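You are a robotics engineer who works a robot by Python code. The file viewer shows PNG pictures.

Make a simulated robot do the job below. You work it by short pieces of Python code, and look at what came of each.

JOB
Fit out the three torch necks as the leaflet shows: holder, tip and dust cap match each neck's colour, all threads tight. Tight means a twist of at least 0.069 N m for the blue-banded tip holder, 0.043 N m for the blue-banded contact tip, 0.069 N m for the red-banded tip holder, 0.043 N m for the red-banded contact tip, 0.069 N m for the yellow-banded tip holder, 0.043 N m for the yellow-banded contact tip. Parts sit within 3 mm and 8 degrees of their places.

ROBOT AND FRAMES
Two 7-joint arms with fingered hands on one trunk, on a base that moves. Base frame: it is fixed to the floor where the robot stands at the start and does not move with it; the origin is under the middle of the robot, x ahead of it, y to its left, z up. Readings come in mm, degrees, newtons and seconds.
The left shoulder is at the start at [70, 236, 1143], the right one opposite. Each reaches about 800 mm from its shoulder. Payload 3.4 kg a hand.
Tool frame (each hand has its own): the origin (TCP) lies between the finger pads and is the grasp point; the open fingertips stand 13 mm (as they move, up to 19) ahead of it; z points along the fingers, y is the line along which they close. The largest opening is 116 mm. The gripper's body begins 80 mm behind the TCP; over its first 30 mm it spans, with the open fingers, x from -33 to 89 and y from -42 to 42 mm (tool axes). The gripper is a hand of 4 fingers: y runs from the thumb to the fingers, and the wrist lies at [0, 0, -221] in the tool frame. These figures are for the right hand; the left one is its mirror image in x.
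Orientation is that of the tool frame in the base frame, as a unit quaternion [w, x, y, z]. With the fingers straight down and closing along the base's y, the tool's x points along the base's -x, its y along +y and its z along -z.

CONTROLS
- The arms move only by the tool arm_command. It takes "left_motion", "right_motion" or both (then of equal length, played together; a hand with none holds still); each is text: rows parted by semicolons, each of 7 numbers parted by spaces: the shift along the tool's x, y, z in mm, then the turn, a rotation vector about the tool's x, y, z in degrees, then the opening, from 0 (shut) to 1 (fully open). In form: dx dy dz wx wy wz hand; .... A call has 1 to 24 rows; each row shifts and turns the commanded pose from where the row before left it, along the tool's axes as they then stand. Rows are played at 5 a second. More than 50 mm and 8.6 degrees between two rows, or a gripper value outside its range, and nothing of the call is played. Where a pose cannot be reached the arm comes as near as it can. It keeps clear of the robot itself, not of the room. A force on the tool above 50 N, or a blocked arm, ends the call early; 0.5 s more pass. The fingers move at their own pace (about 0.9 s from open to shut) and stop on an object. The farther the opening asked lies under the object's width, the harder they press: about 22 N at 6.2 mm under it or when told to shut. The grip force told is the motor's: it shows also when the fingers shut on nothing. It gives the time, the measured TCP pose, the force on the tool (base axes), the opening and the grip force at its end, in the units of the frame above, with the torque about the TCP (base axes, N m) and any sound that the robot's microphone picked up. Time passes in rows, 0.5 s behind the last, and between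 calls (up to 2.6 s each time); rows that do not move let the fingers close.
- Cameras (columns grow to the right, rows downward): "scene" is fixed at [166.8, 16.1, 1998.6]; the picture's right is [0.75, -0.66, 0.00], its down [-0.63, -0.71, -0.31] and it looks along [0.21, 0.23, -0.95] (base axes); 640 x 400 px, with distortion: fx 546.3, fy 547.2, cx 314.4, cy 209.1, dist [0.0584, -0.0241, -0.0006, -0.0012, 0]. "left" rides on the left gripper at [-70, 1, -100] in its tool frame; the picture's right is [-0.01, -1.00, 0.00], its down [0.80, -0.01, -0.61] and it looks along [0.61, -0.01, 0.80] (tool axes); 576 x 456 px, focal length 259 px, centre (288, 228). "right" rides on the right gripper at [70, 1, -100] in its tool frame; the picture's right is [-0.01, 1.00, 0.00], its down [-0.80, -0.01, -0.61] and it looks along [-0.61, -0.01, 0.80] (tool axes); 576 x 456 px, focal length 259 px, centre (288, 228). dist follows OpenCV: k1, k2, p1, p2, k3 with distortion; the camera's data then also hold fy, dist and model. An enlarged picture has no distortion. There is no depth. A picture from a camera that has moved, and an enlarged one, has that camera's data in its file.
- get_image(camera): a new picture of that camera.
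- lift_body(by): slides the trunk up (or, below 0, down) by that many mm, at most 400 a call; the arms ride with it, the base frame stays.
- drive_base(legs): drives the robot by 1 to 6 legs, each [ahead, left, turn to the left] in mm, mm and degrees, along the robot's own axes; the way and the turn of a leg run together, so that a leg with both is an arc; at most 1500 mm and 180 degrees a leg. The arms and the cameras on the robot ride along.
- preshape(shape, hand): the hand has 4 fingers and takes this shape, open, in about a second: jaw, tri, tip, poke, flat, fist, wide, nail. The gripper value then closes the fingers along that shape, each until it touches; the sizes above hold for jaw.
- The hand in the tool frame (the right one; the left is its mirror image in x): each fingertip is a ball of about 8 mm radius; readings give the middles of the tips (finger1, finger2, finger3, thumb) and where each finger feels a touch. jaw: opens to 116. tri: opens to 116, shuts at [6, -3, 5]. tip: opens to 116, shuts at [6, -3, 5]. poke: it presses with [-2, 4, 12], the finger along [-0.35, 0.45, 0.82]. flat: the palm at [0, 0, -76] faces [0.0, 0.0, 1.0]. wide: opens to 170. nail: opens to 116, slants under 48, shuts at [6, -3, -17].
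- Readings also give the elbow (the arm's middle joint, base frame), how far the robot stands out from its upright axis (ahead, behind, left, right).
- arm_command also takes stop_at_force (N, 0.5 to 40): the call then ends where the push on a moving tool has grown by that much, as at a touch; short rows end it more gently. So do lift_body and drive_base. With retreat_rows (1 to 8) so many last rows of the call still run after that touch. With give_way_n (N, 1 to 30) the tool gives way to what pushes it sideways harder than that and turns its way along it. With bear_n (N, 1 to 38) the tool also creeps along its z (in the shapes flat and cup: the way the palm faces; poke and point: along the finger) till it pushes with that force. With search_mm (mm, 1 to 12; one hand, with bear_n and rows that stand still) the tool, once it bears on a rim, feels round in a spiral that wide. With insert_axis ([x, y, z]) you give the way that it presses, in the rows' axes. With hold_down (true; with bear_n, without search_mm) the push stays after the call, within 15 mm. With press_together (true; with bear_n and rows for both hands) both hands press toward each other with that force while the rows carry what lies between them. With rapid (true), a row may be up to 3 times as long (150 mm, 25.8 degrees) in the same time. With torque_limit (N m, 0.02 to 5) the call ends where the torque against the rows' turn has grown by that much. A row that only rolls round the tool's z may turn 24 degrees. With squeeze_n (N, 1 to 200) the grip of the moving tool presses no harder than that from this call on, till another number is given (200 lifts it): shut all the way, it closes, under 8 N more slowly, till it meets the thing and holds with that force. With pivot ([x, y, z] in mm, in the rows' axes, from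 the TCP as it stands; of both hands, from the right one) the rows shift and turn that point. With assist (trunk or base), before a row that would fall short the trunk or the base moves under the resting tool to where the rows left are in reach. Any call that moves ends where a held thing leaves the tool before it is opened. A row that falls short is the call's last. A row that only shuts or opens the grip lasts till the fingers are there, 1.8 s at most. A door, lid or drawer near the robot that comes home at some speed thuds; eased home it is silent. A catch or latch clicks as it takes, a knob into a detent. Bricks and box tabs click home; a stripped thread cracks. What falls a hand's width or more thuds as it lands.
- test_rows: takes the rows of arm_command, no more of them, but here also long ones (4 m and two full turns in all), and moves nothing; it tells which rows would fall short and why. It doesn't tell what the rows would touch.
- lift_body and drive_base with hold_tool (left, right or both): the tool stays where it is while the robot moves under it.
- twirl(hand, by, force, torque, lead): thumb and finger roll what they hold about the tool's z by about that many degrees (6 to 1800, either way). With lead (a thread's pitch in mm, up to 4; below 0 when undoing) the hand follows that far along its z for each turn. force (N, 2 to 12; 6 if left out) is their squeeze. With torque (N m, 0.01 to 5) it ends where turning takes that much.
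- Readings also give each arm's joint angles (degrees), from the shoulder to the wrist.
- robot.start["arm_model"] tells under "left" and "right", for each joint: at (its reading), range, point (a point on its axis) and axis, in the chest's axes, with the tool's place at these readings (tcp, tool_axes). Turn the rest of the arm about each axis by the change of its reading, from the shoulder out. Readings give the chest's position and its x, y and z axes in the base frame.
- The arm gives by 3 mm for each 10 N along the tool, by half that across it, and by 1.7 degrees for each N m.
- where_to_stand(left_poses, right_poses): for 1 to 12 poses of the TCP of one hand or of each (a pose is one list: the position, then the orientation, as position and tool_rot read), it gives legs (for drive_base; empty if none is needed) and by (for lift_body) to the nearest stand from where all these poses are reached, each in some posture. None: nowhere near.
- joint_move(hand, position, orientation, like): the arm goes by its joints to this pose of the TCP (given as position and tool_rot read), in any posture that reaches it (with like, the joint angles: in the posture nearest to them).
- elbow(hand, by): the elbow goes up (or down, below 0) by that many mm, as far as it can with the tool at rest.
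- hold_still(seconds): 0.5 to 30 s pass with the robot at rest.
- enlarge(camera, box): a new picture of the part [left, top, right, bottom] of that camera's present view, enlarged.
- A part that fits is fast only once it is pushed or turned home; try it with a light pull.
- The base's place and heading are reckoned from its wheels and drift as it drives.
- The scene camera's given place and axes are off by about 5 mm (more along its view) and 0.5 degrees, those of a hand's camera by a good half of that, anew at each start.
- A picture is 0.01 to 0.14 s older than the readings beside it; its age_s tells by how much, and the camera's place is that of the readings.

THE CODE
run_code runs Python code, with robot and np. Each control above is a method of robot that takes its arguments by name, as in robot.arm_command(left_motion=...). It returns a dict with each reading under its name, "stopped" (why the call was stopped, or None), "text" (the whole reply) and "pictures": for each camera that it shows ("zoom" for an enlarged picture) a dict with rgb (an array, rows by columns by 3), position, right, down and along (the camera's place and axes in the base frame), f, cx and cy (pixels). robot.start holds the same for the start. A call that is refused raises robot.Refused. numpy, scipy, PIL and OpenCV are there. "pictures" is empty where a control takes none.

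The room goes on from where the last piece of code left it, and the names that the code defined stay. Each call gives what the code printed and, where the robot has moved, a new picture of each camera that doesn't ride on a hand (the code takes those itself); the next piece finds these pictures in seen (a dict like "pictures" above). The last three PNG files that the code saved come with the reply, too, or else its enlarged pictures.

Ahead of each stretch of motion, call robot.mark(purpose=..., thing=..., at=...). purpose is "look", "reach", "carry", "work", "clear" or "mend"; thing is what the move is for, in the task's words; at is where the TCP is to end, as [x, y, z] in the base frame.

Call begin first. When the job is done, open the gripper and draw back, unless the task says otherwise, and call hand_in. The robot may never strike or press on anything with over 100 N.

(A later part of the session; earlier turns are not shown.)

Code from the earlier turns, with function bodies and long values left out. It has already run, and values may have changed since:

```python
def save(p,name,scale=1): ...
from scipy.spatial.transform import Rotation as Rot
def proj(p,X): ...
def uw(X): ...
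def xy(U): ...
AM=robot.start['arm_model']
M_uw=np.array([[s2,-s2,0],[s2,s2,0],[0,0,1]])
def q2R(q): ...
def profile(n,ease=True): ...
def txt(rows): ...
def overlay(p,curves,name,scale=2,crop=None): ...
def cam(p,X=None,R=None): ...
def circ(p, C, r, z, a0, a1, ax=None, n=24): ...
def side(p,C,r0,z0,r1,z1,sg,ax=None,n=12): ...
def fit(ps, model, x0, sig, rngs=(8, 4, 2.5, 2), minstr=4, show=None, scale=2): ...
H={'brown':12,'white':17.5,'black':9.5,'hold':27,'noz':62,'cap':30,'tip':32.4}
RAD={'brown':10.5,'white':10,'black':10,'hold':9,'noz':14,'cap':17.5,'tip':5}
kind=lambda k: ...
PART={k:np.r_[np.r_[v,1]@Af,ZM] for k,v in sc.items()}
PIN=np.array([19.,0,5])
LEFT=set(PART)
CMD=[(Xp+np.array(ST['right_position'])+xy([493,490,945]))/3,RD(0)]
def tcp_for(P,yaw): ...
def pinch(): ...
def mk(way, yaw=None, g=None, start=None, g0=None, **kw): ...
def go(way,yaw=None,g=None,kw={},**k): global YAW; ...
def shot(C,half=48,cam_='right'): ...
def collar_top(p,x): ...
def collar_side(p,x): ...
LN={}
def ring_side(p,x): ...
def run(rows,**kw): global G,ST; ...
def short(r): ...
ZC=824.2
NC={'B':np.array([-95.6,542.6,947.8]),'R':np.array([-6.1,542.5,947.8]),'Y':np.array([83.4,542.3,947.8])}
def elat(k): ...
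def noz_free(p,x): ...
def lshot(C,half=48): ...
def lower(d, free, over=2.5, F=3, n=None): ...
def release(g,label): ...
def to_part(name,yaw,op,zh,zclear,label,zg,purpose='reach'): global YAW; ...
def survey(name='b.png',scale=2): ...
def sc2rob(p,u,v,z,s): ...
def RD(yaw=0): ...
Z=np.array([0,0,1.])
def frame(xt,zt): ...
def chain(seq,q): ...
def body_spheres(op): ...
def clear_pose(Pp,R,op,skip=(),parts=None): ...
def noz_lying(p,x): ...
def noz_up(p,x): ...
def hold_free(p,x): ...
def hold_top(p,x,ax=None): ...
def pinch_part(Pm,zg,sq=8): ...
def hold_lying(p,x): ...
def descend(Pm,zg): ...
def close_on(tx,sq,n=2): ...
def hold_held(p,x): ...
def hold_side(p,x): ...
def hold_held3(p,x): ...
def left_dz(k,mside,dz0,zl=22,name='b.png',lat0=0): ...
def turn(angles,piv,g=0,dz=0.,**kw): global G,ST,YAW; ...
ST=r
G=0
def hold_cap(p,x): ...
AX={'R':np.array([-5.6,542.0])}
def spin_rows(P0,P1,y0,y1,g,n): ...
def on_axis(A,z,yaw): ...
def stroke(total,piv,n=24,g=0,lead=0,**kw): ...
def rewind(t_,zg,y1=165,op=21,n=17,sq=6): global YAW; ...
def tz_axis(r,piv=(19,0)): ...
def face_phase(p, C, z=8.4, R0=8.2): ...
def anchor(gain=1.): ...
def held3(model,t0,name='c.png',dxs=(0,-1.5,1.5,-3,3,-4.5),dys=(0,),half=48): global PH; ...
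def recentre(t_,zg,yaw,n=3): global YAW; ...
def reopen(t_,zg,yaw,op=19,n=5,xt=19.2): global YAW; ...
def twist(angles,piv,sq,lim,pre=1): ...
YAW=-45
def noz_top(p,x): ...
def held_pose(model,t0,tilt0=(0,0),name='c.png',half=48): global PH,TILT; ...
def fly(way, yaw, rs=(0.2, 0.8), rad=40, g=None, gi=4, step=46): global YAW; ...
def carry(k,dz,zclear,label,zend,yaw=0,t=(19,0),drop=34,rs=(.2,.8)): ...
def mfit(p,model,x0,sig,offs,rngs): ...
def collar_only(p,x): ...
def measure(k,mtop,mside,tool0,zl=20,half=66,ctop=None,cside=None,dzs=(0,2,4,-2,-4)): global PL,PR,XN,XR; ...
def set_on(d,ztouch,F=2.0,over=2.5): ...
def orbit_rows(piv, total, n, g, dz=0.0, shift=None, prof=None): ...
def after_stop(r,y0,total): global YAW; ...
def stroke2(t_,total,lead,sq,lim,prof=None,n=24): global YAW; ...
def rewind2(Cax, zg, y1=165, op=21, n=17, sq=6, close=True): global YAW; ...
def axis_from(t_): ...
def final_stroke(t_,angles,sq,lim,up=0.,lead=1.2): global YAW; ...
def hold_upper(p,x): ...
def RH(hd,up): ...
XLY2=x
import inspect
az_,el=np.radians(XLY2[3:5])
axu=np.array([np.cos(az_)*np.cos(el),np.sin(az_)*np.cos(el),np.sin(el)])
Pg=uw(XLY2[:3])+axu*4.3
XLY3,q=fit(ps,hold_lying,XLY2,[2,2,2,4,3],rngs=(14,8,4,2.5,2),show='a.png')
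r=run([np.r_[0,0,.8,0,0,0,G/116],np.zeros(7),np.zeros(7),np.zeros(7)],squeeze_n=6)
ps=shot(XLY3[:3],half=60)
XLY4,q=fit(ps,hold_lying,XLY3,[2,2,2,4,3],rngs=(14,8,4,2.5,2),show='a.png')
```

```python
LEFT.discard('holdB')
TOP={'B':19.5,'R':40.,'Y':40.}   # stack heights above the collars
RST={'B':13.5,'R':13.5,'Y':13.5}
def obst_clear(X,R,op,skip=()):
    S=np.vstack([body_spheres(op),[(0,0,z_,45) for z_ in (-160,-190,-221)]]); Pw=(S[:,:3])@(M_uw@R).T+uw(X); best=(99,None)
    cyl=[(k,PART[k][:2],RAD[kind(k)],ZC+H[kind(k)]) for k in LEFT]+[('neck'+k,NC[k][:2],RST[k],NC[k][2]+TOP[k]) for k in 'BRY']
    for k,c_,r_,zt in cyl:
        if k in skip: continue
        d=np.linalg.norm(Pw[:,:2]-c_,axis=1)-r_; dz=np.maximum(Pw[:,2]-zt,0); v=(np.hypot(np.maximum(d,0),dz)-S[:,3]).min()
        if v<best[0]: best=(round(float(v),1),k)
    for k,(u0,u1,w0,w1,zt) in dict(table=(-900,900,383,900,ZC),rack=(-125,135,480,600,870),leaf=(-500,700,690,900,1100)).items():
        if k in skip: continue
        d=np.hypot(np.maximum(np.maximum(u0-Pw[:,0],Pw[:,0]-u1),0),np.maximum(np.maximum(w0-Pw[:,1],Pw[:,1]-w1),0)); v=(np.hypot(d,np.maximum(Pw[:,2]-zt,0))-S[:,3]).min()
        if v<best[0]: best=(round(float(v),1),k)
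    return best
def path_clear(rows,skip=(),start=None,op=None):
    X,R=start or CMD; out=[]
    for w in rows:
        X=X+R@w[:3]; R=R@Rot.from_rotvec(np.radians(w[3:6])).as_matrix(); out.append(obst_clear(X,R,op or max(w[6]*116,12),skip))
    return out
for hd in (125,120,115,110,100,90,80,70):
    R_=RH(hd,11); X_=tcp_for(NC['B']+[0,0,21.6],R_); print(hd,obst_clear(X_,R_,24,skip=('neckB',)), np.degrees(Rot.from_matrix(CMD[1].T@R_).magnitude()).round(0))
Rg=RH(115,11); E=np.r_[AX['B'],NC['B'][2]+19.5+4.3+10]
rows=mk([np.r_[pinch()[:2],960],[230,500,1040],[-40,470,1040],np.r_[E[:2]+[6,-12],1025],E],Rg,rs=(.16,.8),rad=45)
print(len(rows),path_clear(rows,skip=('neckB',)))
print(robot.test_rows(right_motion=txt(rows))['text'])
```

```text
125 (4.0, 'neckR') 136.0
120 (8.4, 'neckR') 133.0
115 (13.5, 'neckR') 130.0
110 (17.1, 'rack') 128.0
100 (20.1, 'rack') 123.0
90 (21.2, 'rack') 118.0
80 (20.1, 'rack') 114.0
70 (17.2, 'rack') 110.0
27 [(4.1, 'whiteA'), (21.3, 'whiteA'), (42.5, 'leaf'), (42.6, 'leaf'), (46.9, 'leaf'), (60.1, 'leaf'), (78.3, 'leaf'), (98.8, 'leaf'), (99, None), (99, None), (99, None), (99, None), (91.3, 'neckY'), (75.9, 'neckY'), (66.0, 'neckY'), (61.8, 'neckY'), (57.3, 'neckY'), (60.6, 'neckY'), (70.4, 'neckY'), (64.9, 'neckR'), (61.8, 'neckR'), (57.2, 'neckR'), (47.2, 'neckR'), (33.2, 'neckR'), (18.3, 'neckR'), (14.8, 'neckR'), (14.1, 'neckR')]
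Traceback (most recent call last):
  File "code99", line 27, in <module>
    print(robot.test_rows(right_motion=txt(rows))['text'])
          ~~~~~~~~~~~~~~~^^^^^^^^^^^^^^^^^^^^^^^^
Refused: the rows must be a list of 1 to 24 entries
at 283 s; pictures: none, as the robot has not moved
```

```python
Rg=RH(112,11)
rows=mk([np.r_[pinch()[:2],960],[230,500,1040],[-30,480,1035],np.r_[E[:2]+[6,-12],1020],E],Rg,rs=(.15,.9),rad=45,n=24)
print(len(rows),max(np.linalg.norm(w[3:6]) for w in rows),max(np.linalg.norm(w[:3]) for w in rows),path_clear(rows,skip=('neckB',)))
print(robot.test_rows(right_motion=txt(rows))['text'])
print(ST['left_position'],uw(ST['left_position']),ST['left_fingertips'],uw(q2R(ST['left_tool_rot'])[:,2]))
```

```text
24 7.6536625945477175 30.148394853812693 [(4.8, 'whiteA'), (24.9, 'whiteA'), (42.5, 'leaf'), (43.2, 'leaf'), (53.4, 'leaf'), (70.6, 'leaf'), (91.7, 'leaf'), (99, None), (99, None), (99, None), (99, None), (84.8, 'neckY'), (68.1, 'neckY'), (58.7, 'neckY'), (54.0, 'neckY'), (53.8, 'neckY'), (63.2, 'neckY'), (57.0, 'neckR'), (50.4, 'neckR'), (45.4, 'neckR'), (35.1, 'neckR'), (22.8, 'neckR'), (18.2, 'neckR'), (17.2, 'neckR')]
right hand would fall short: row 8, 9, 10, 11, 12, 13, 14, 15 (row 8: joint 4 at its end (1 is at the shoulder); short by 11.0 mm and 3.0 degrees; another posture of the arm reaches the last pose; with assist the robot looks for a place from which the rows are in reach)
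right fingertips at the last pose, as now bent (base frame): [[302.0, 457.0, 983.0], [307.0, 447.0, 1021.0], [318.0, 442.0, 1021.0], [328.0, 446.0, 983.0]]
[127.4, 517.0, 1001.0] [-275.49  455.66 1001.  ] [[-18.9, 66.0, 5.2], [18.8, 65.8, 5.6], [19.1, -66.0, 5.5], [-19.4, -66.2, 5.5]] [ 0.54  0.21 -0.82]
at 283 s; pictures: scene
```

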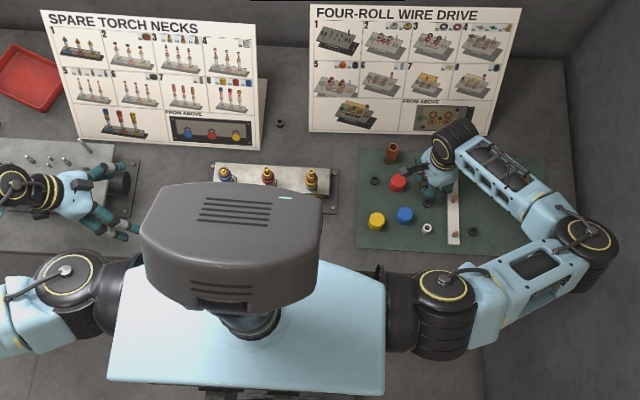

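```python
cands=[]
for w1,w2,z1,r0,r1 in [(580,560,1040,.15,.9),(590,570,1050,.2,.92),(600,580,1060,.22,.95),(560,540,1040,.25,.97),(600,560,1030,.2,.92)]:
    rows=mk([np.r_[pinch()[:2],960],[200,w1,z1],[-20,w2,z1+15],np.r_[E[:2]+[0,0],1035],E],Rg,rs=(r0,r1),rad=45,n=24)
    pc=path_clear(rows,skip=('neckB','whiteA'))
    print((w1,w2,z1,r0,r1),round(max(np.linalg.norm(w[3:6]) for w in rows),2),min(pc,key=lambda t:t[0]),robot.test_rows(right_motion=txt(rows))['text'].split('\n')[0][:200])
    cands.append(rows)
```

```text
(580, 560, 1040, 0.15, 0.9) 7.65 (14.6, 'blackA') right hand would fall short: row 11, 12 (row 11: joint 4 at its end (1 is at the shoulder); short by 26.0 mm and 7.0 degrees; another posture of the arm reaches the last pose; with assist the robot lo
(590, 570, 1050, 0.2, 0.92) 7.97 (14.7, 'blackA') every row is in reach
(600, 580, 1060, 0.22, 0.95) 7.86 (14.9, 'blackA') every row is in reach
(560, 540, 1040, 0.25, 0.97) 7.97 (14.6, 'blackA') right hand would fall short: row 13, 23 (row 13: joint 4 at its end (1 is at the shoulder); short by 28.0 mm and 8.0 degrees; another posture of the arm reaches the last pose; with assist the robot lo
(600, 560, 1030, 0.2, 0.92) 7.97 (14.5, 'blackA') every row is in reach
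at 283 s; pictures: scene
```

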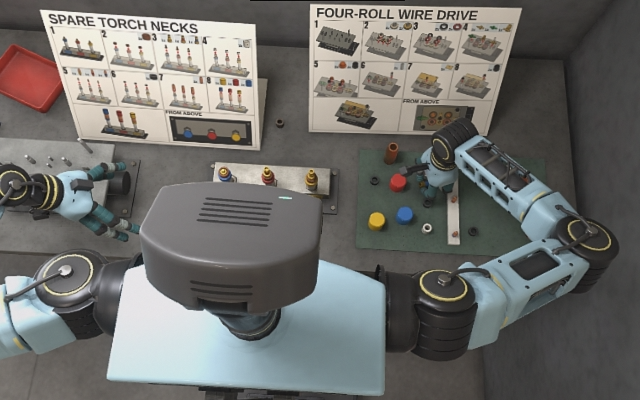

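```python
rows=cands[1]; print(path_clear(rows,skip=('neckB',)))
robot.mark(purpose='carry',thing='blue-banded tip holder',at=list(tcp_for(NC['B']+[0,0,21.6],Rg)))
r=run(rows); YAW=Rg; print(r['right_fingertips'],r['right_joint angles'])
p=cam(robot.get_image(camera='right')['pictures']['right'],*CMD); save(p,'a.png',1.5)
pl=lshot(LN['B'][:3]+[0,0,28],half=60); save(pl,'b.png',1.5)
```

```text
[(4.7, 'whiteA'), (24.2, 'whiteA'), (42.5, 'leaf'), (42.4, 'leaf'), (41.9, 'leaf'), (44.7, 'leaf'), (48.8, 'leaf'), (53.9, 'leaf'), (59.8, 'leaf'), (63.9, 'leaf'), (66.6, 'leaf'), (70.2, 'leaf'), (74.5, 'neckY'), (63.3, 'neckY'), (58.8, 'neckY'), (59.6, 'neckY'), (60.7, 'neckY'), (58.9, 'neckR'), (51.5, 'neckR'), (40.7, 'neckR'), (29.9, 'neckR'), (20.0, 'neckR'), (17.2, 'neckR'), (17.2, 'neckR')]
t288.7 pinch [-95.6 543.4 981.6] read-cmd [-1.4  0.5  2. ] rot [0.1 0.2 0.3] F [ 0.3  0.1 -0.3] T [ 0.01 -0.01 -0.03] w 8.2 gf 6.2 q7 20.6 ['right_touch: [[18.2, 9.2, 3.9], -, -, [19.3, -7.3, 5.4]]']
[[19.4, 15.2, 3.9], [-18.7, 6.1, 4.0], [-19.2, -6.3, 4.7], [19.3, -13.0, 3.4]] [53.0, 0.2, -123.6, 97.1, -53.4, -98.5, 20.6]
at 289 s; pictures: scene, a.png, b.png
```

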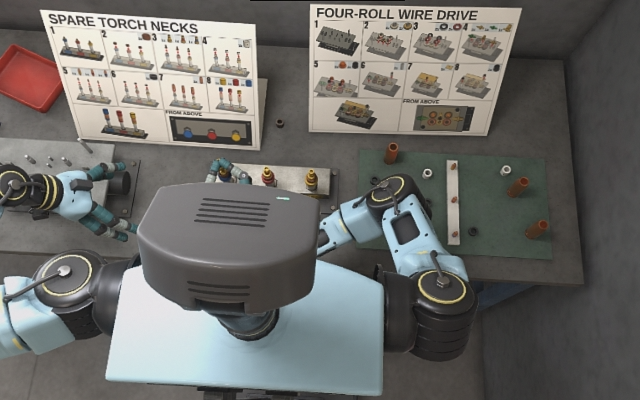

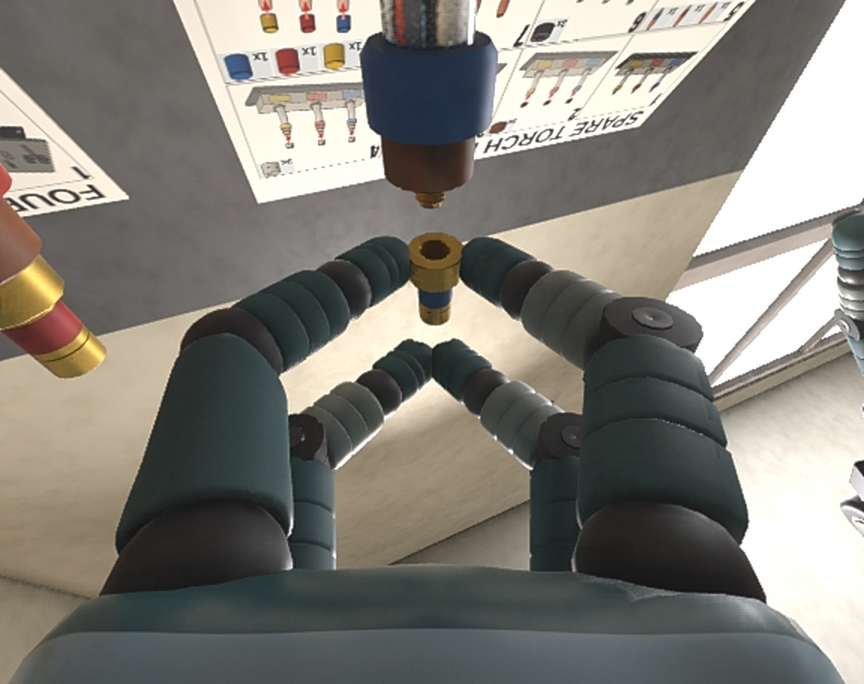

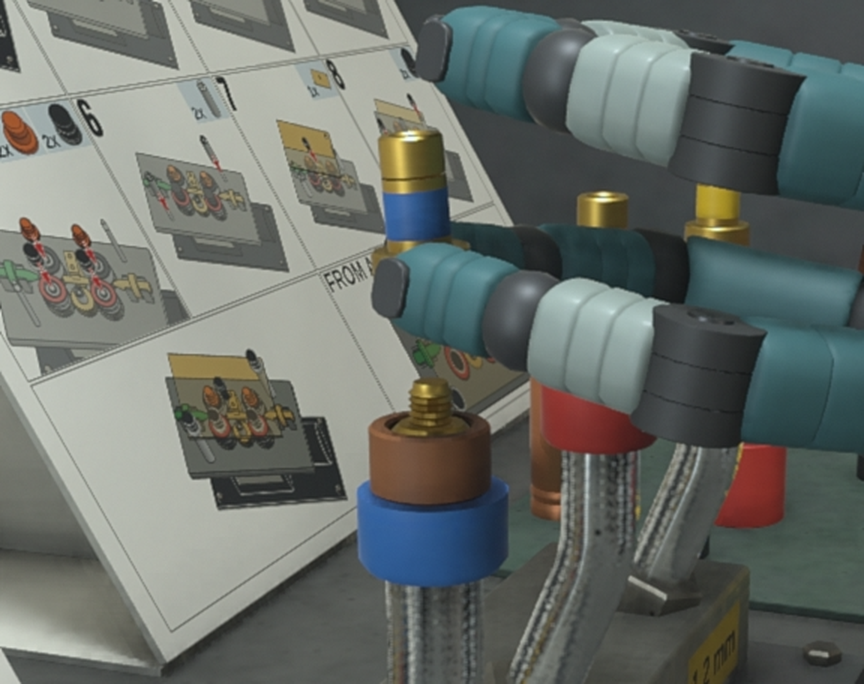

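```python
def axis_t(x): return xy([np.sin(np.radians(x[3])),np.sin(np.radians(x[4])),1.])
def hold_below(p,x):
    C=x[:3]; ax=axis_t(x)
    return [circ(p,C,8.2,0,-60,60,ax,n=12),circ(p,C,8.2,0,120,240,ax,n=12),circ(p,C,3.9,0.3,0,360,ax,n=20),side(p,C,5.5,14,5.5,27,1,ax),side(p,C,5.5,14,5.5,27,-1,ax),circ(p,C,5.4,27.5,-70,70,ax),circ(p,C,8.35,8.3,-60,60,ax)]
def neck_below(p,x):
    C=x[:3]
    return [side(p,C,13.2,-11,13.2,-1,1),side(p,C,13.2,-11,13.2,-1,-1),circ(p,C,13.1,-.2,-75,75),side(p,C,10.6,5,10.6,11,1),side(p,C,10.6,5,10.6,11,-1),circ(p,C,10.5,11.8,-70,70)]
def hold_stem(p,x):
    C=x[:3]; ax=axis_t(x)
    return [side(p,C,5.5,11,5.5,27,1,ax,n=14),side(p,C,5.5,11,5.5,27,-1,ax,n=14),circ(p,C,5.0,27.8,110,250,ax,n=14)]
def meas_level(k='B'):
    global XH,XN
    Xh=CMD[0]+CMD[1]@np.array([23.2,.9,3.5]); pr=shot((Xh+xy(NC[k]+[0,0,8]))/2,half=80)
    xh,qh=fit(pr,hold_below,np.r_[Xh,0,0],[1.5,1.5,1.5,4,4],rngs=(12,8,4,2.5,2))
    xn,qn=mfit(pr,neck_below,xy(NC[k]),[3,3,3],[np.array([a,b,c]) for a in(-1.5,1.5) for b in (-1.5,1.5) for c in (-1.5,1.5)],(14,8,4,2.5,2))
    overlay(pr,[proj(pr,c_) for c_ in hold_below(pr,xh)+neck_below(pr,xn)],'a.png',1.5); XH,XN=xh,xn
    d=xh[:3]-xn; print('right: d',uw(d),'tool d',CMD[1].T@d,'tilt',xh[3:],qh,qn,'in tool',CMD[1].T@(xh[:3]-CMD[0]))
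    pl=lshot(LN[k][:3]+[0,0,25],half=52); e=elat(k)
    xl,ql=fit(pl,collar_side,LN[k],[1,1,1.5,.01,.01],rngs=(12,8,6,4,2.5,2))
    xs,qs=mfit(pl,hold_stem,np.r_[xl[:3]+d,xh[3:]],[1,1,2,3,3],[np.array([0,0,z_])+e*l_ for z_ in (0,2,-2) for l_ in (0,1.5,-1.5)],(6,4,2.5,2)); dl=xs[:3]-xl[:3]
    overlay(pl,[proj(pl,c_) for c_ in hold_stem(pl,xs)+collar_side(pl,xl)],'b.png',1.5)
    eu=uw(e); print('left: lat %.2f (right says %.2f) dz %.2f tilt lat %.1f (right says %.1f)'%(e@dl,e@d,dl[2],eu[:2]@xs[3:],eu[:2]@xh[3:]),ql,qs,'e',eu)
    y_=CMD[1][:,1]; A=np.array([y_/.15,e/.25,Z/.3,CMD[1][:,2]/1.2]); b_=np.array([y_@d/.15,e@dl/.25,dl[2]/.3,CMD[1][:,2]@d/1.2])
    df=uw(np.linalg.lstsq(A,b_,rcond=None)[0]); print('fused',df); return df
d=meas_level()
```

```text
right: d [-1.7   0.11 31.27] tool d [-30.55   1.54   6.69] tilt [-1.52  3.25] [0.71 0.74] [0.34 0.3 ] in tool [23.55  0.88  3.43]
left: lat 0.95 (right says 0.80) dz 33.59 tilt lat 3.5 (right says 3.6) [0.37 0.9 ] [0.41 0.98] e [-0.42  0.91 -0.  ]
fused [-1.75  0.22 33.58]
at 289 s; pictures: a.png, b.png
```

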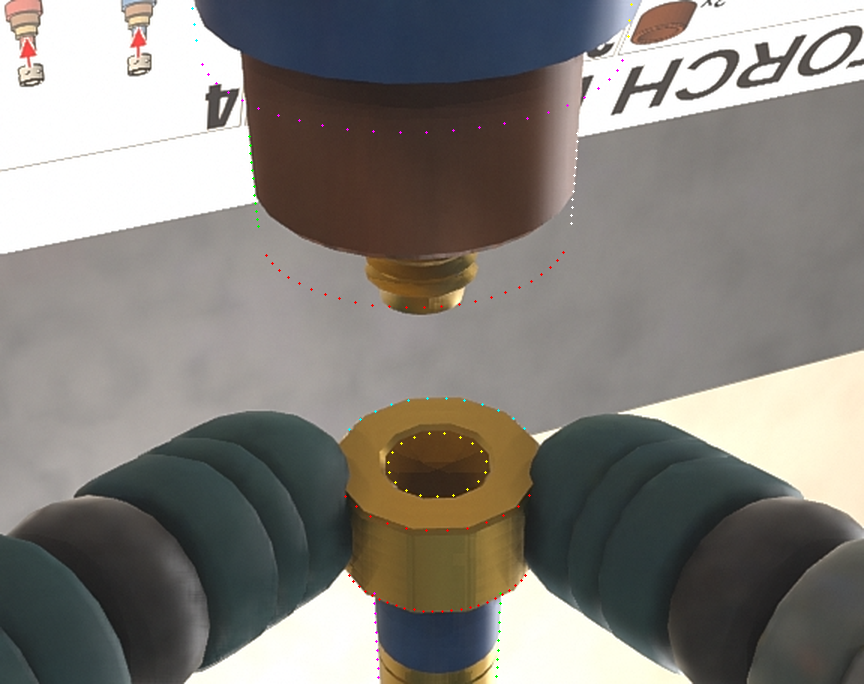

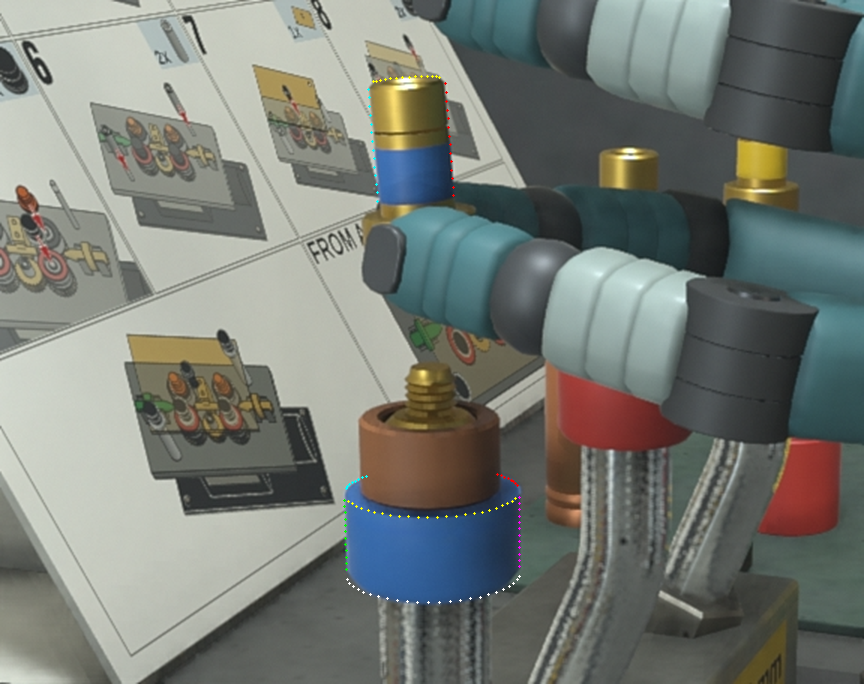

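```python
src=inspect.getsource(meas_level).replace("xn,qn=mfit(pr,neck_below,xy(NC[k]),[3,3,3],[np.array([a,b,c]) for a in(-1.5,1.5) for b in (-1.5,1.5) for c in (-1.5,1.5)],(14,8,4,2.5,2))","xn,qn=mfit(pr,neck_below,xy(NC[k]),[3,3,3],[np.array([0,0,c])+CMD[1][:,2]*a for a in (-2,0,2) for c in (-1,-2,-3,-4,-5)],(10,6,4,2.5,2))")
exec(src); d=meas_level(); print(uw(XN))
```

```text
right: d [-1.64  0.01 33.79] tool d [-33.05   1.51   7.06] tilt [-1.44  2.71] [0.79 0.72] [0.39 0.54] in tool [23.67  0.86  3.25]
left: lat 0.98 (right says 0.69) dz 33.59 tilt lat 3.4 (right says 3.1) [0.39 0.9 ] [0.4 1. ] e [-0.42  0.91 -0.  ]
fused [-1.74  0.27 33.59]
[-94.45 542.3  942.89]
at 289 s; pictures: a.png, b.png
```

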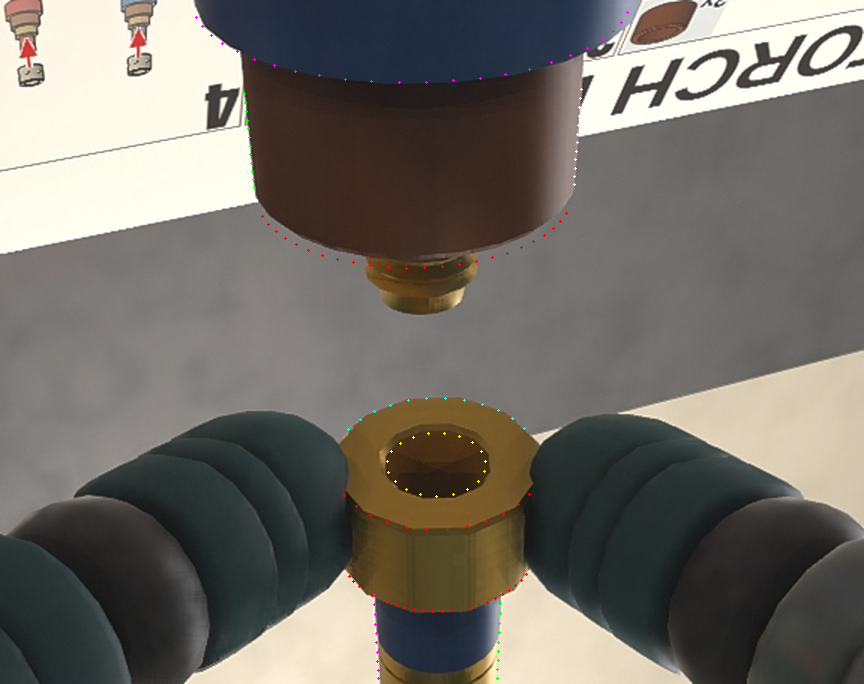

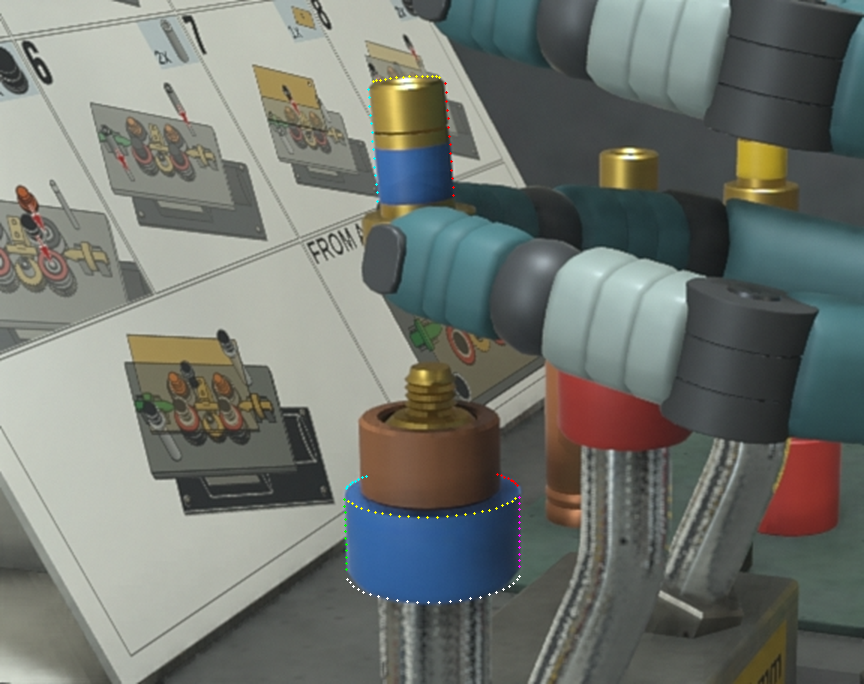

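```python
TB=np.array([23.6,.87,3.4])
def rows_pt(t,targets,Rs,g=0):
    rows=[]; Xp,Rp=CMD
    for C,R in zip(targets,Rs):
        X=xy(C)-R@t; rows.append(np.r_[Rp.T@(X-Xp),np.degrees(Rot.from_matrix(Rp.T@R).as_rotvec()),g/116]); Xp,Rp=X,R
    return rows
C0=uw(CMD[0]+CMD[1]@TB); pr_=profile(4)[1:]
rows=rows_pt(TB,[C0-[d[0]*min(1,1.6*t),d[1]*min(1,1.6*t),11*t] for t in pr_],[RH(112,11+3.3*t) for t in pr_])
print(robot.test_rows(right_motion=txt(rows))['text'].split('\n')[0],AM['right']['range'])
r=run(rows); YAW=CMD[1]; print(r['right_joint angles'])
d=meas_level()
```

```text
every row is in reach [[-66.0, 170.0], [-23.0, 147.0], [-147.0, 147.0], [2.0, 144.0], [-164.0, 164.0], [-115.0, 115.0], [-172.0, 172.0]]
t289.9 pinch [-93.75 542.87 970.63] read-cmd [-1.5 -1.6  2.5] rot [0.1 0.  0.3] F [-0.8  0.6 -0.8] T [-0.01 -0.01  0.  ] w 8.2 gf 6.0 q7 20.6 ['right_touch: [[19.4, 8.9, 3.9], -, -, [18.6, -6.9, 4.9]]']
[46.4, 2.3, -120.4, 92.4, -62.6, -95.0, 20.6]
right: d [-0.23  0.74 24.92] tool d [-23.96  -0.07   6.9 ] tilt [-0.58  1.32] [0.36 0.93] [0.4  0.64] in tool [23.31  0.92  3.76]
left: lat -0.93 (right says 0.77) dz 23.46 tilt lat 0.7 (right says 1.4) [0.33 0.88] [0.17 1.  ] e [-0.42  0.91 -0.  ]
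fused [ 0.38 -0.76 23.49]
at 290 s; pictures: scene, a.png, b.png
```

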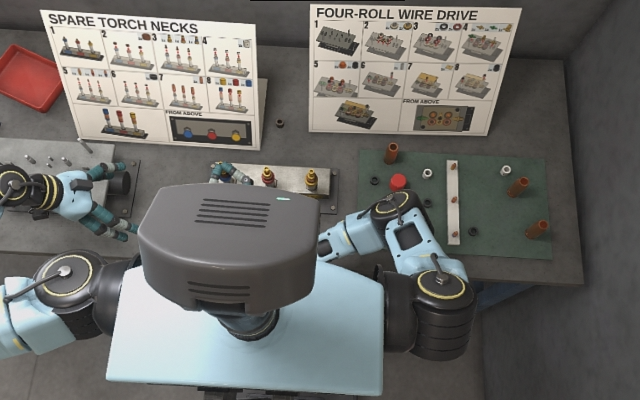

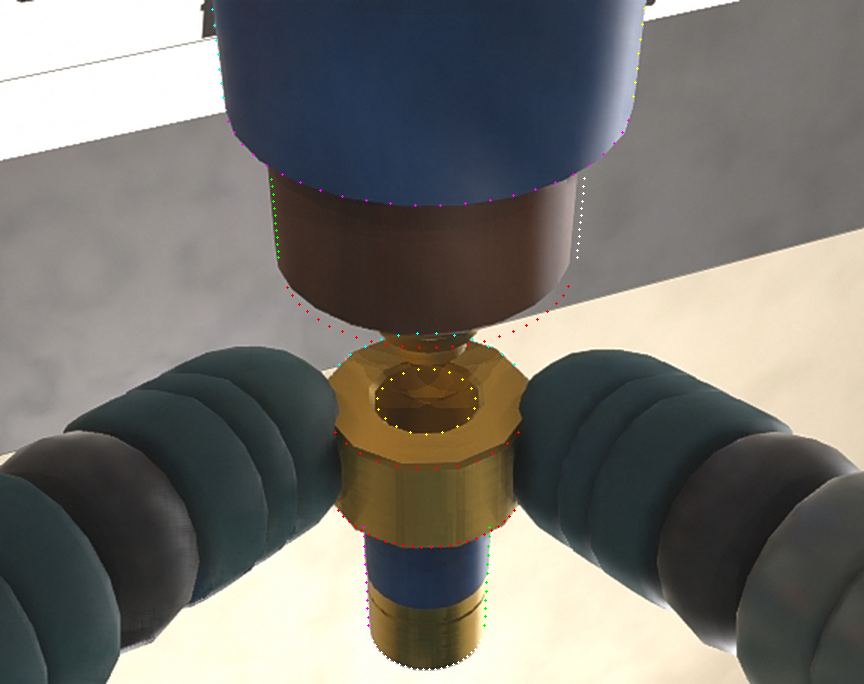

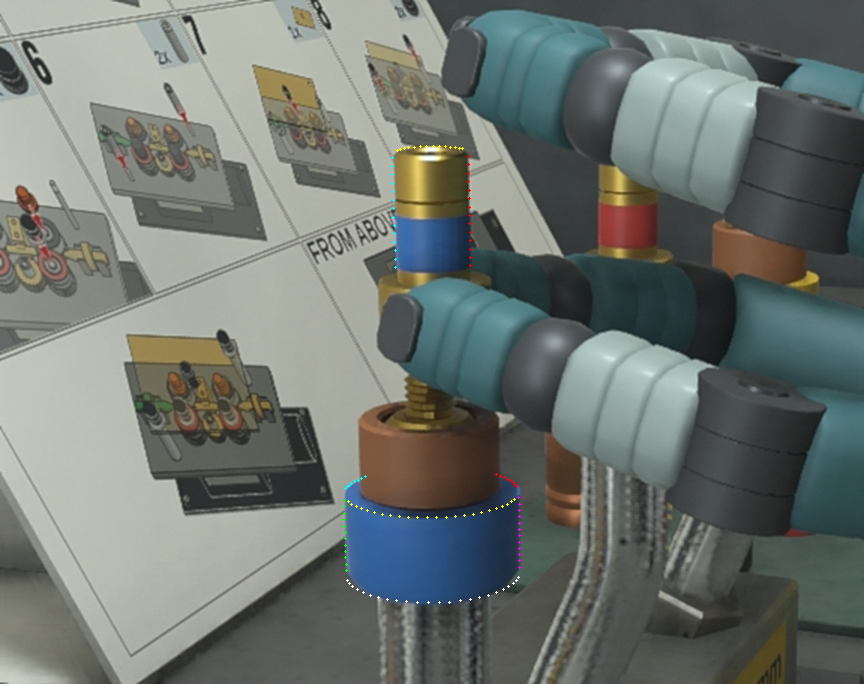

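```python
YAW=CMD[1].copy()
r=set_on(d*[.8,.8,1],17.35,F=2.0,over=2.0); print(r['stopped'],r['right_fingertips'])
d=meas_level()
```

```text
planned end [-94.06 543.48 962.49]
t291.4 pinch [-94.06 543.48 966.03] read-cmd [ 0.3 -1.   0.8] rot [-0.  -0.   0.3] F [-0.4  0.  -0.2] T [ 0.    0.03 -0.03] w 8.2 gf 6.5 q7 21.7 ['right_touch: [[18.9, 9.2, 5.3], -, -, [18.9, -6.8, 5.2]]', "stopped in row 3 (right hand): the force on the tool changed by as much as was asked; the commanded pose now lies on the row's line, as far along as the tool got"]
stopped in row 3 (right hand): the force on the tool changed by as much as was asked; the commanded pose now lies on the row's line, as far along as the tool got [[19.4, 15.2, 3.9], [-18.7, 6.1, 4.0], [-19.2, -6.3, 4.7], [19.3, -13.0, 3.4]]
right: d [-0.46  1.15 17.88] tool d [-17.02  -0.     5.61] tilt [-0.4   0.94] [0.32 0.73] [0.22 0.73] in tool [23.38  0.96  3.6 ]
left: lat 0.44 (right says 1.23) dz 16.86 tilt lat -0.9 (right says 1.0) [0.35 0.89] [0.24 1.  ] e [-0.42  0.91 -0.  ]
fused [-0.18  0.45 16.87]
at 291 s; pictures: scene, a.png, b.png
```

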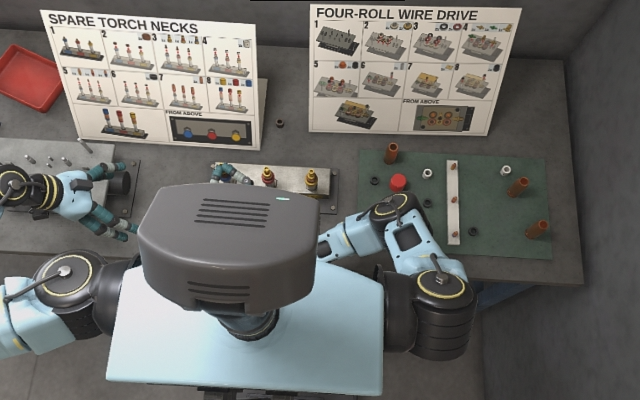

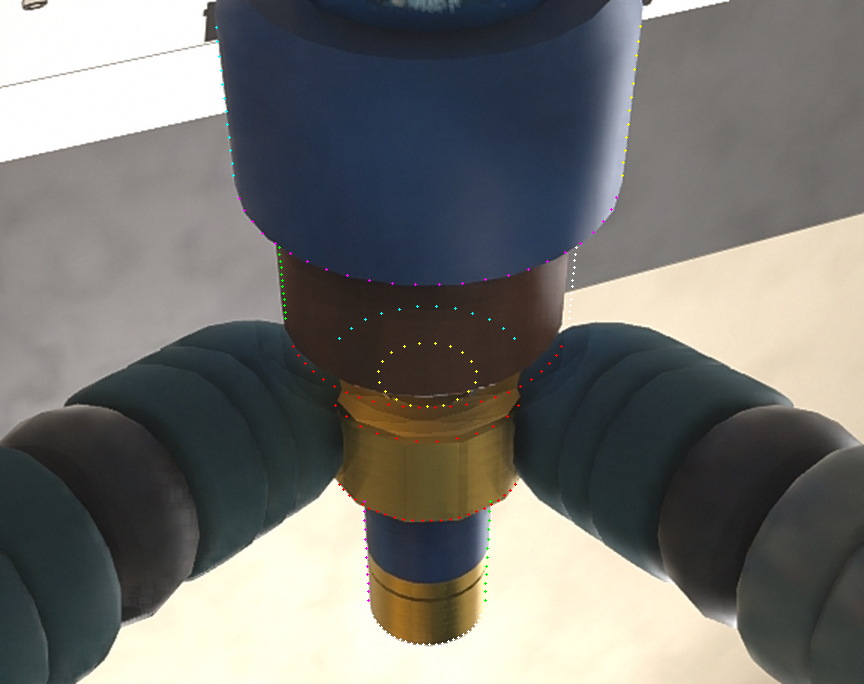

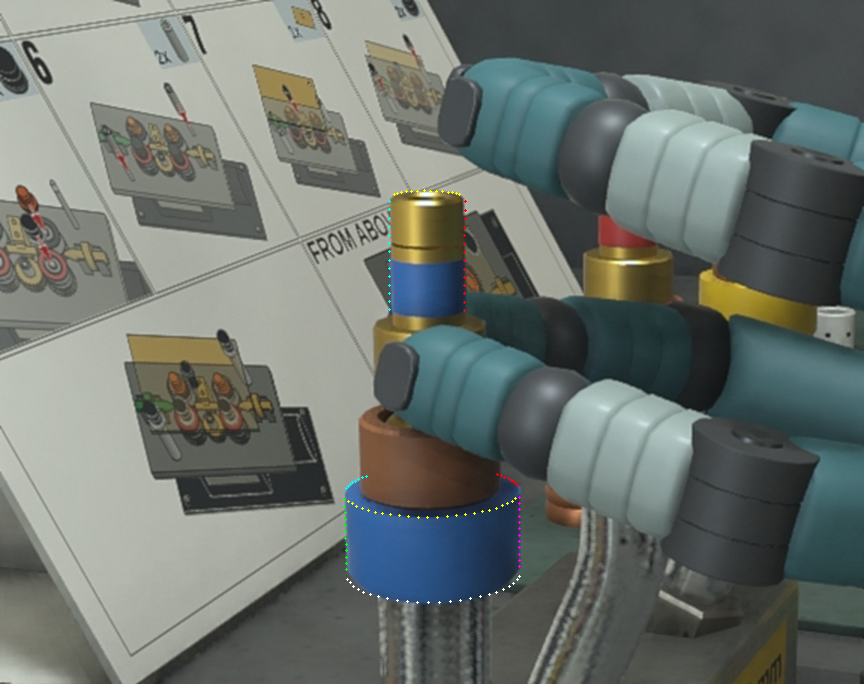

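```python
TB=np.array([23.4,.95,3.6]); C0=uw(CMD[0]+CMD[1]@TB)
for h1 in (85,78,70,60):
    n=int(np.ceil((112-h1)/6.))+1; pr_=profile(n)[1:]
    rows=rows_pt(TB,[C0-[0,0,.9*min(1,3*t)] for t in pr_],[RH(112+(h1-112)*t,14.3) for t in pr_])
    print(h1,min(path_clear(rows,skip=('neckB',),op=16)),robot.test_rows(right_motion=txt(rows))['text'].split('\n')[0][:200])
```

```text
85 (7.9, 'rack') right hand would fall short: row 5 (row 5: the arm would meet the robot's body; short by 1.0 mm and 4.0 degrees; the last pose is in reach with the trunk moved by -100.0 mm; with assist the robot look
78 (8.0, 'rack') right hand would fall short: row 5, 6 (row 5: the arm would meet the robot's body; short by 1.0 mm and 6.0 degrees; no clear posture reaches the last pose from here; it does with the base 71.0 mm ahea
70 (7.6, 'rack') right hand would fall short: row 5, 6, 7 (row 5: the arm would meet the robot's body; short by 1.0 mm and 7.0 degrees; no clear posture reaches the last pose from here; it does with the base 0.0 mm ah
60 (6.2, 'rack') right hand would fall short: row 5, 6, 7, 8, 9 (row 5: the arm would meet the robot's body; short by 1.0 mm and 6.0 degrees; no clear posture reaches the last pose from here; it does with the base 141
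at 291 s; pictures: scene
```

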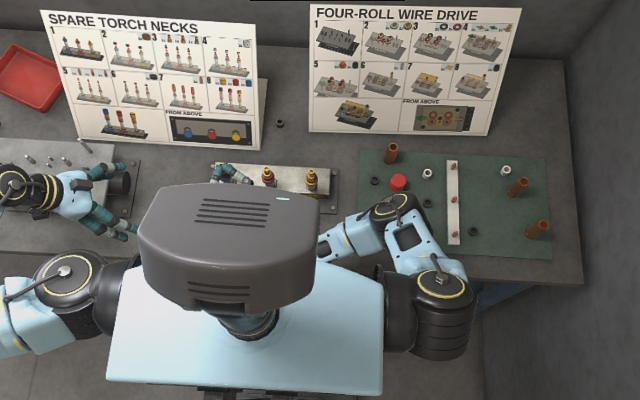

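```python
h1=93; pr_=profile(5)[1:]
rows=rows_pt(TB,[C0-[0,0,1.0*min(1,3*t)] for t in pr_],[RH(112+(h1-112)*t,14.3) for t in pr_])
t=robot.test_rows(right_motion=txt(rows))['text']; print(t[:200]); assert t.startswith('every')
robot.mark(purpose='work',thing='blue-banded tip holder',at=list(xy(C0)-RH(h1,14.3)@TB))
r=run(rows); YAW=CMD[1].copy(); print(r['right_fingertips'],r['right_joint angles'])
d=meas_level()
```

```text
every row is in reach
right fingertips at the last pose, as now bent (base frame): [[305.0, 460.0, 964.0], [306.0, 447.0, 1001.0], [315.0, 439.0, 1001.0], [326.0, 441.0, 964.0]]
t293.0 pinch [-93.9  543.19 965.03] read-cmd [-0.6 -0.8 -1.2] rot [0.3 0.1 0.3] F [-1.6  0.1  3. ] T [0.04 0.04 0.03] w 8.1 gf 5.3 q7 13.2 ['right_touch: [[19.1, 10.1, 5.2], -, -, [17.8, -6.7, 4.8]]']
[[19.4, 15.2, 3.9], [-18.7, 6.1, 4.0], [-19.2, -6.3, 4.7], [19.3, -13.0, 3.4]] [30.2, -7.6, -107.8, 75.2, -70.1, -101.1, 13.2]
right: d [-0.02  1.1  17.64] tool d [-16.82  -0.04   5.42] tilt [-0.26  1.44] [0.3  0.77] [0.3  0.74] in tool [22.5   1.41  3.51]
left: lat -0.02 (right says 1.01) dz 16.74 tilt lat 0.7 (right says 1.4) [0.35 0.77] [0.16 1.  ] e [-0.42  0.91 -0.  ]
fused [ 0.04  0.06 16.76]
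at 293 s; pictures: scene, a.png, b.png
```

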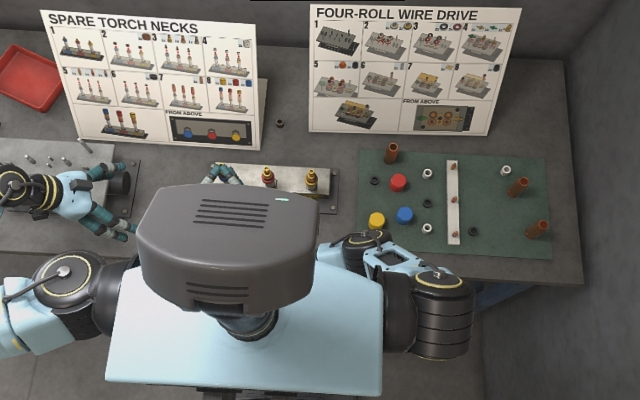

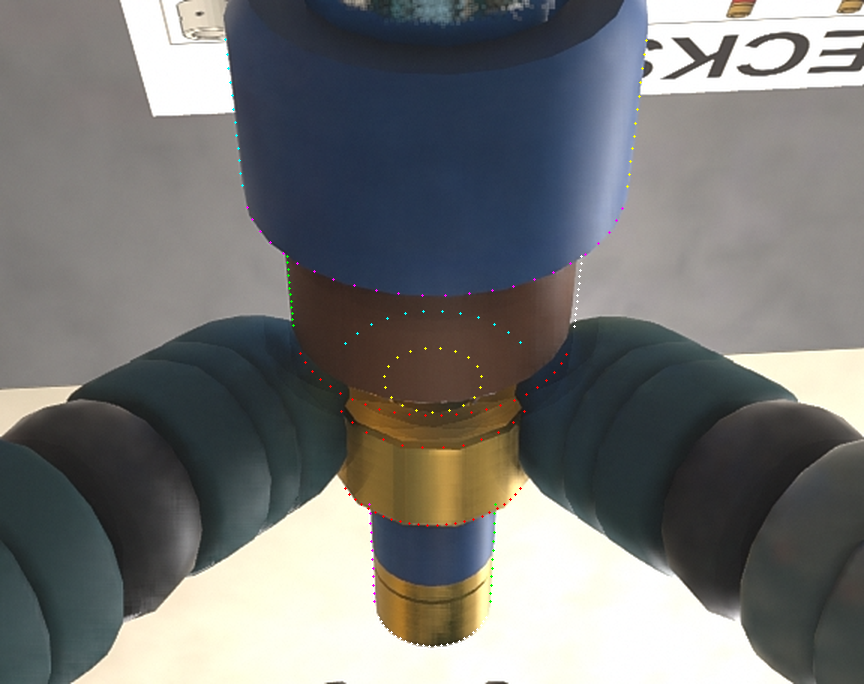

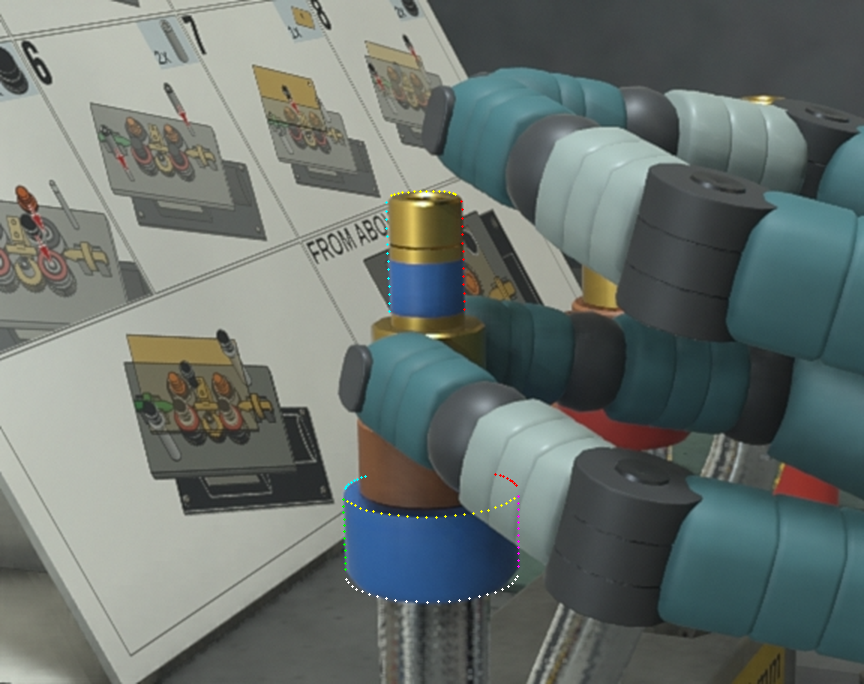

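```python
P0=pinch(); zB=NC['B'][2]+17.2; P1=on_axis(AX['B'],zB+19,165)
n=20; ts=profile(n)[1:]
def ss(t,a,b): t=np.clip((t-a)/(b-a),0,1); return t
ups=[14.3+(-90-14.3)*ss(t,0,.6) for t in ts]; hds=[93+(255-93)*ss(t,.35,1) for t in ts]
Ps=[P0+(P1-P0)*ss(t,0,.35)+[0,0,5*np.sin(np.pi*ss(t,.1,1))] for t in ts]
rows=[np.r_[np.zeros(6),36/116]]+rows_pt(PIN,Ps,[RH(h,u) for h,u in zip(hds,ups)],g=36)
for w in rows[-3:]: w[6]=21/116
print(max(np.linalg.norm(w[3:6]) for w in rows),path_clear(rows,skip=('neckB',)))
t=robot.test_rows(right_motion=txt(rows))['text']; print(t[:400])
```

```text
16.501800086383064 [(11.4, 'rack'), (21.7, 'rack'), (32.5, 'neckR'), (32.5, 'neckR'), (32.2, 'neckR'), (32.0, 'neckR'), (33.1, 'neckR'), (34.9, 'neckR'), (33.4, 'neckR'), (37.0, 'neckR'), (45.4, 'neckR'), (55.6, 'neckR'), (64.2, 'neckR'), (70.6, 'neckR'), (69.5, 'neckR'), (62.8, 'neckR'), (55.5, 'neckR'), (48.1, 'neckR'), (44.8, 'neckR'), (41.7, 'neckR'), (40.6, 'neckR')]
every row is in reach
right fingertips at the last pose, as now bent (base frame): [[324.0, 439.0, 984.0], [287.0, 428.0, 984.0], [281.0, 438.0, 984.0], [310.0, 463.0, 984.0]]
at 293 s; pictures: scene
```

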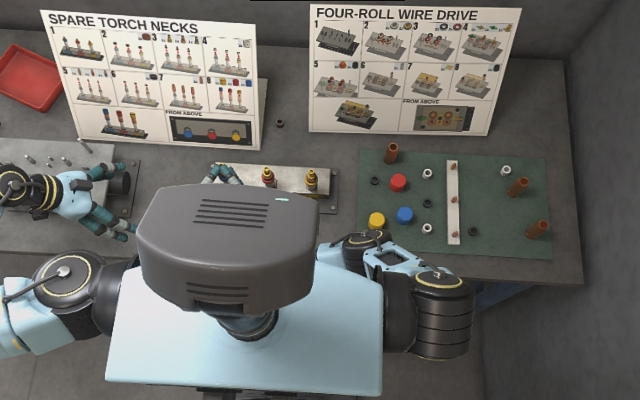

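```python
robot.mark(purpose='reach',thing='blue-banded tip holder',at=list(tcp_for(P1,165)))
r=run(rows,rapid=True); YAW=165; print(r['right_joint angles'],np.abs(CMD[1]-RD(165)).max())
TILT=np.zeros(2)
t_=held3(hold_held3,[20,0,24],name='a.png',dxs=(0,-1.5,1.5,-3,3),dys=(0,-1.5,1.5))
dz=left_dz('B',hold_side,17)
```

```text
t298.6 pinch [-95.34 544.37 984.  ] read-cmd [-0.8 -1.1 -0.7] rot [0.2 0.  0.3] F [-0.1  0.  -0.3] T [-0.01 -0.01  0.  ] w 20.2 gf 0.1 q7 -166.4 []
[73.5, -7.5, -84.8, 83.2, 72.5, -94.9, -166.4] 1.1102230246251565e-15
held [20.34 -0.67 23.77] [0.45 0.84]
left: lat -0.00 dz 17.20 [0.28 0.86] [0.3 1. ]
at 299 s; pictures: scene, a.png, b.png
```

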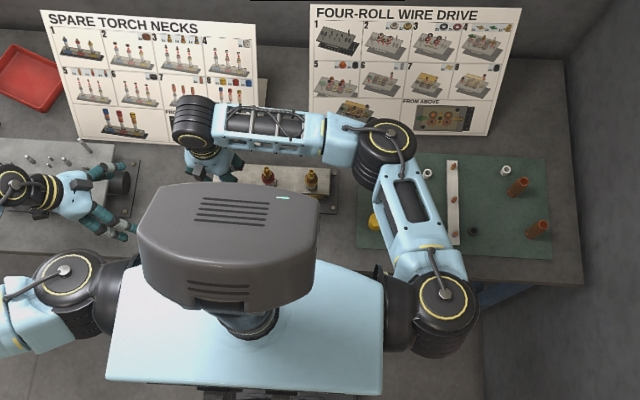

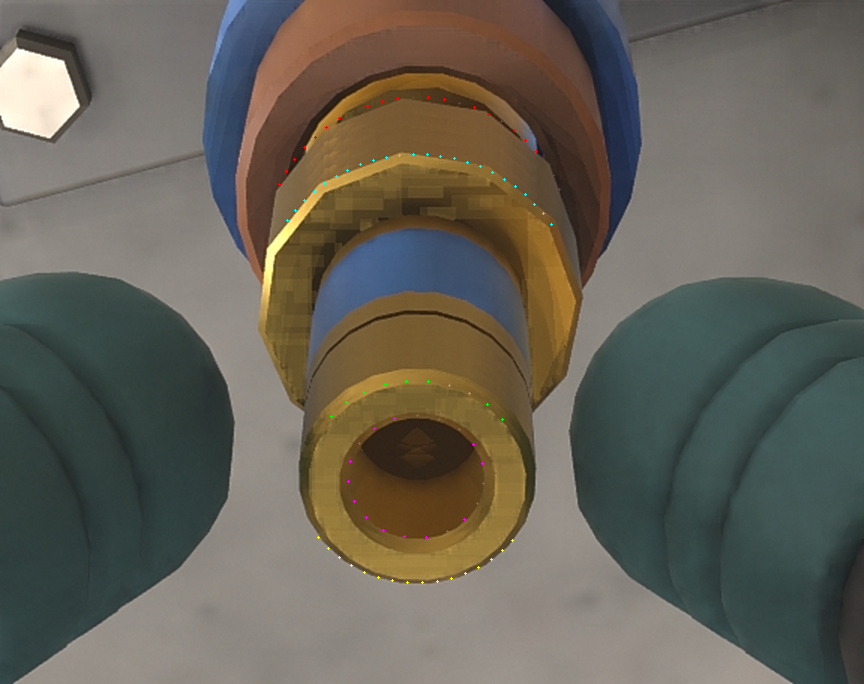

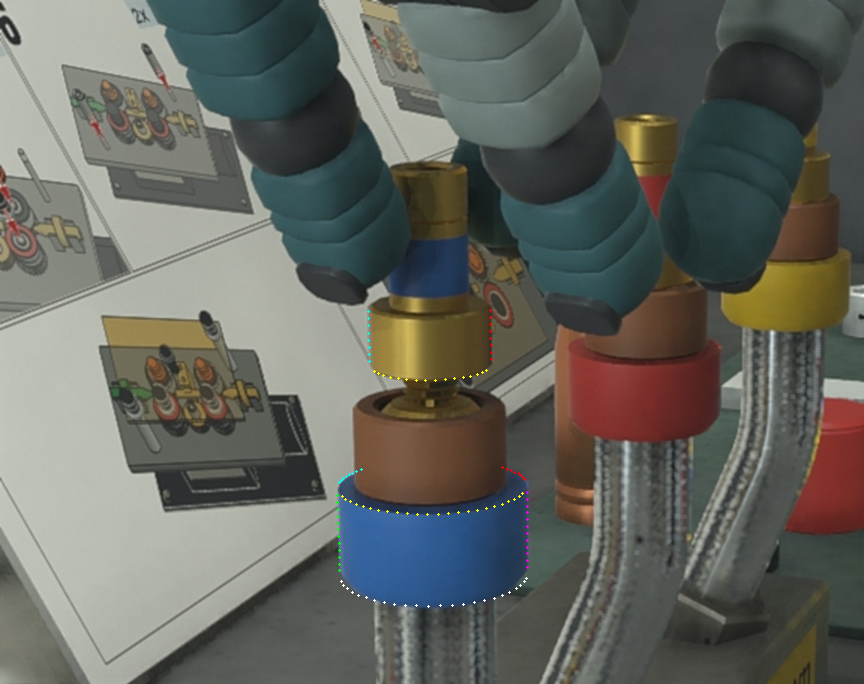

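```python
robot.mark(purpose='work',thing='blue-banded tip holder',at=list(tcp_for(np.r_[AX['B'],979],-173)))
close_on((t_[0]-19.2,t_[1]),6,n=1)
t_=held3(hold_held3,[19.2,0,23.8],name='a.png',dxs=(0,-1.5,1.5))
if abs(t_[0]-19.2)<1.3:
    r=stroke2(t_,338,1.7,6,.12)
    t_=held3(hold_held3,t_,name='c.png'); dz=left_dz('B',hold_side,16.1)
```

```text
t300.6 pinch [-95.69 545.64 984.  ] read-cmd [-1.1 -0.6 -1.2] rot [0.2 0.  0.1] F [0.5 0.2 0.2] T [ 0.    0.03 -0.01] w 3.7 gf 5.9 q7 -166.5 ['right_mean force: [0.18, 0.13, 0.22]', 'right_touch: [[19.5, 5.9, 4.6], -, -, [17.5, -4.5, 4.8]]']
   tips [[18.9, 11.6, 4.3], [-19.0, 6.0, 4.6], [-19.9, -6.2, 4.5], [18.8, -10.0, 3.6]]
held [19.36  0.6  24.32] [0.64 0.93]
t306.0 pinch [-95.95 545.43 982.4 ] read-cmd [-0.4 -0.9 -0.9] rot [0.  0.1 0.1] F [0.1 0.9 1.4] T [ 0.05 -0.01  0.05] w 3.6 gf 6.1 q7 167.0 ['right_touch: [[18.2, 6.3, 4.8], -, -, [18.9, -4.9, 3.6]]']
   Tz 0.053
held [19.49  0.33 23.48] [0.66 0.89]
left: lat -0.01 dz 16.20 [0.24 0.89] [0.36 1.  ]
at 306 s; pictures: scene, a.png, c.png, b.png
```

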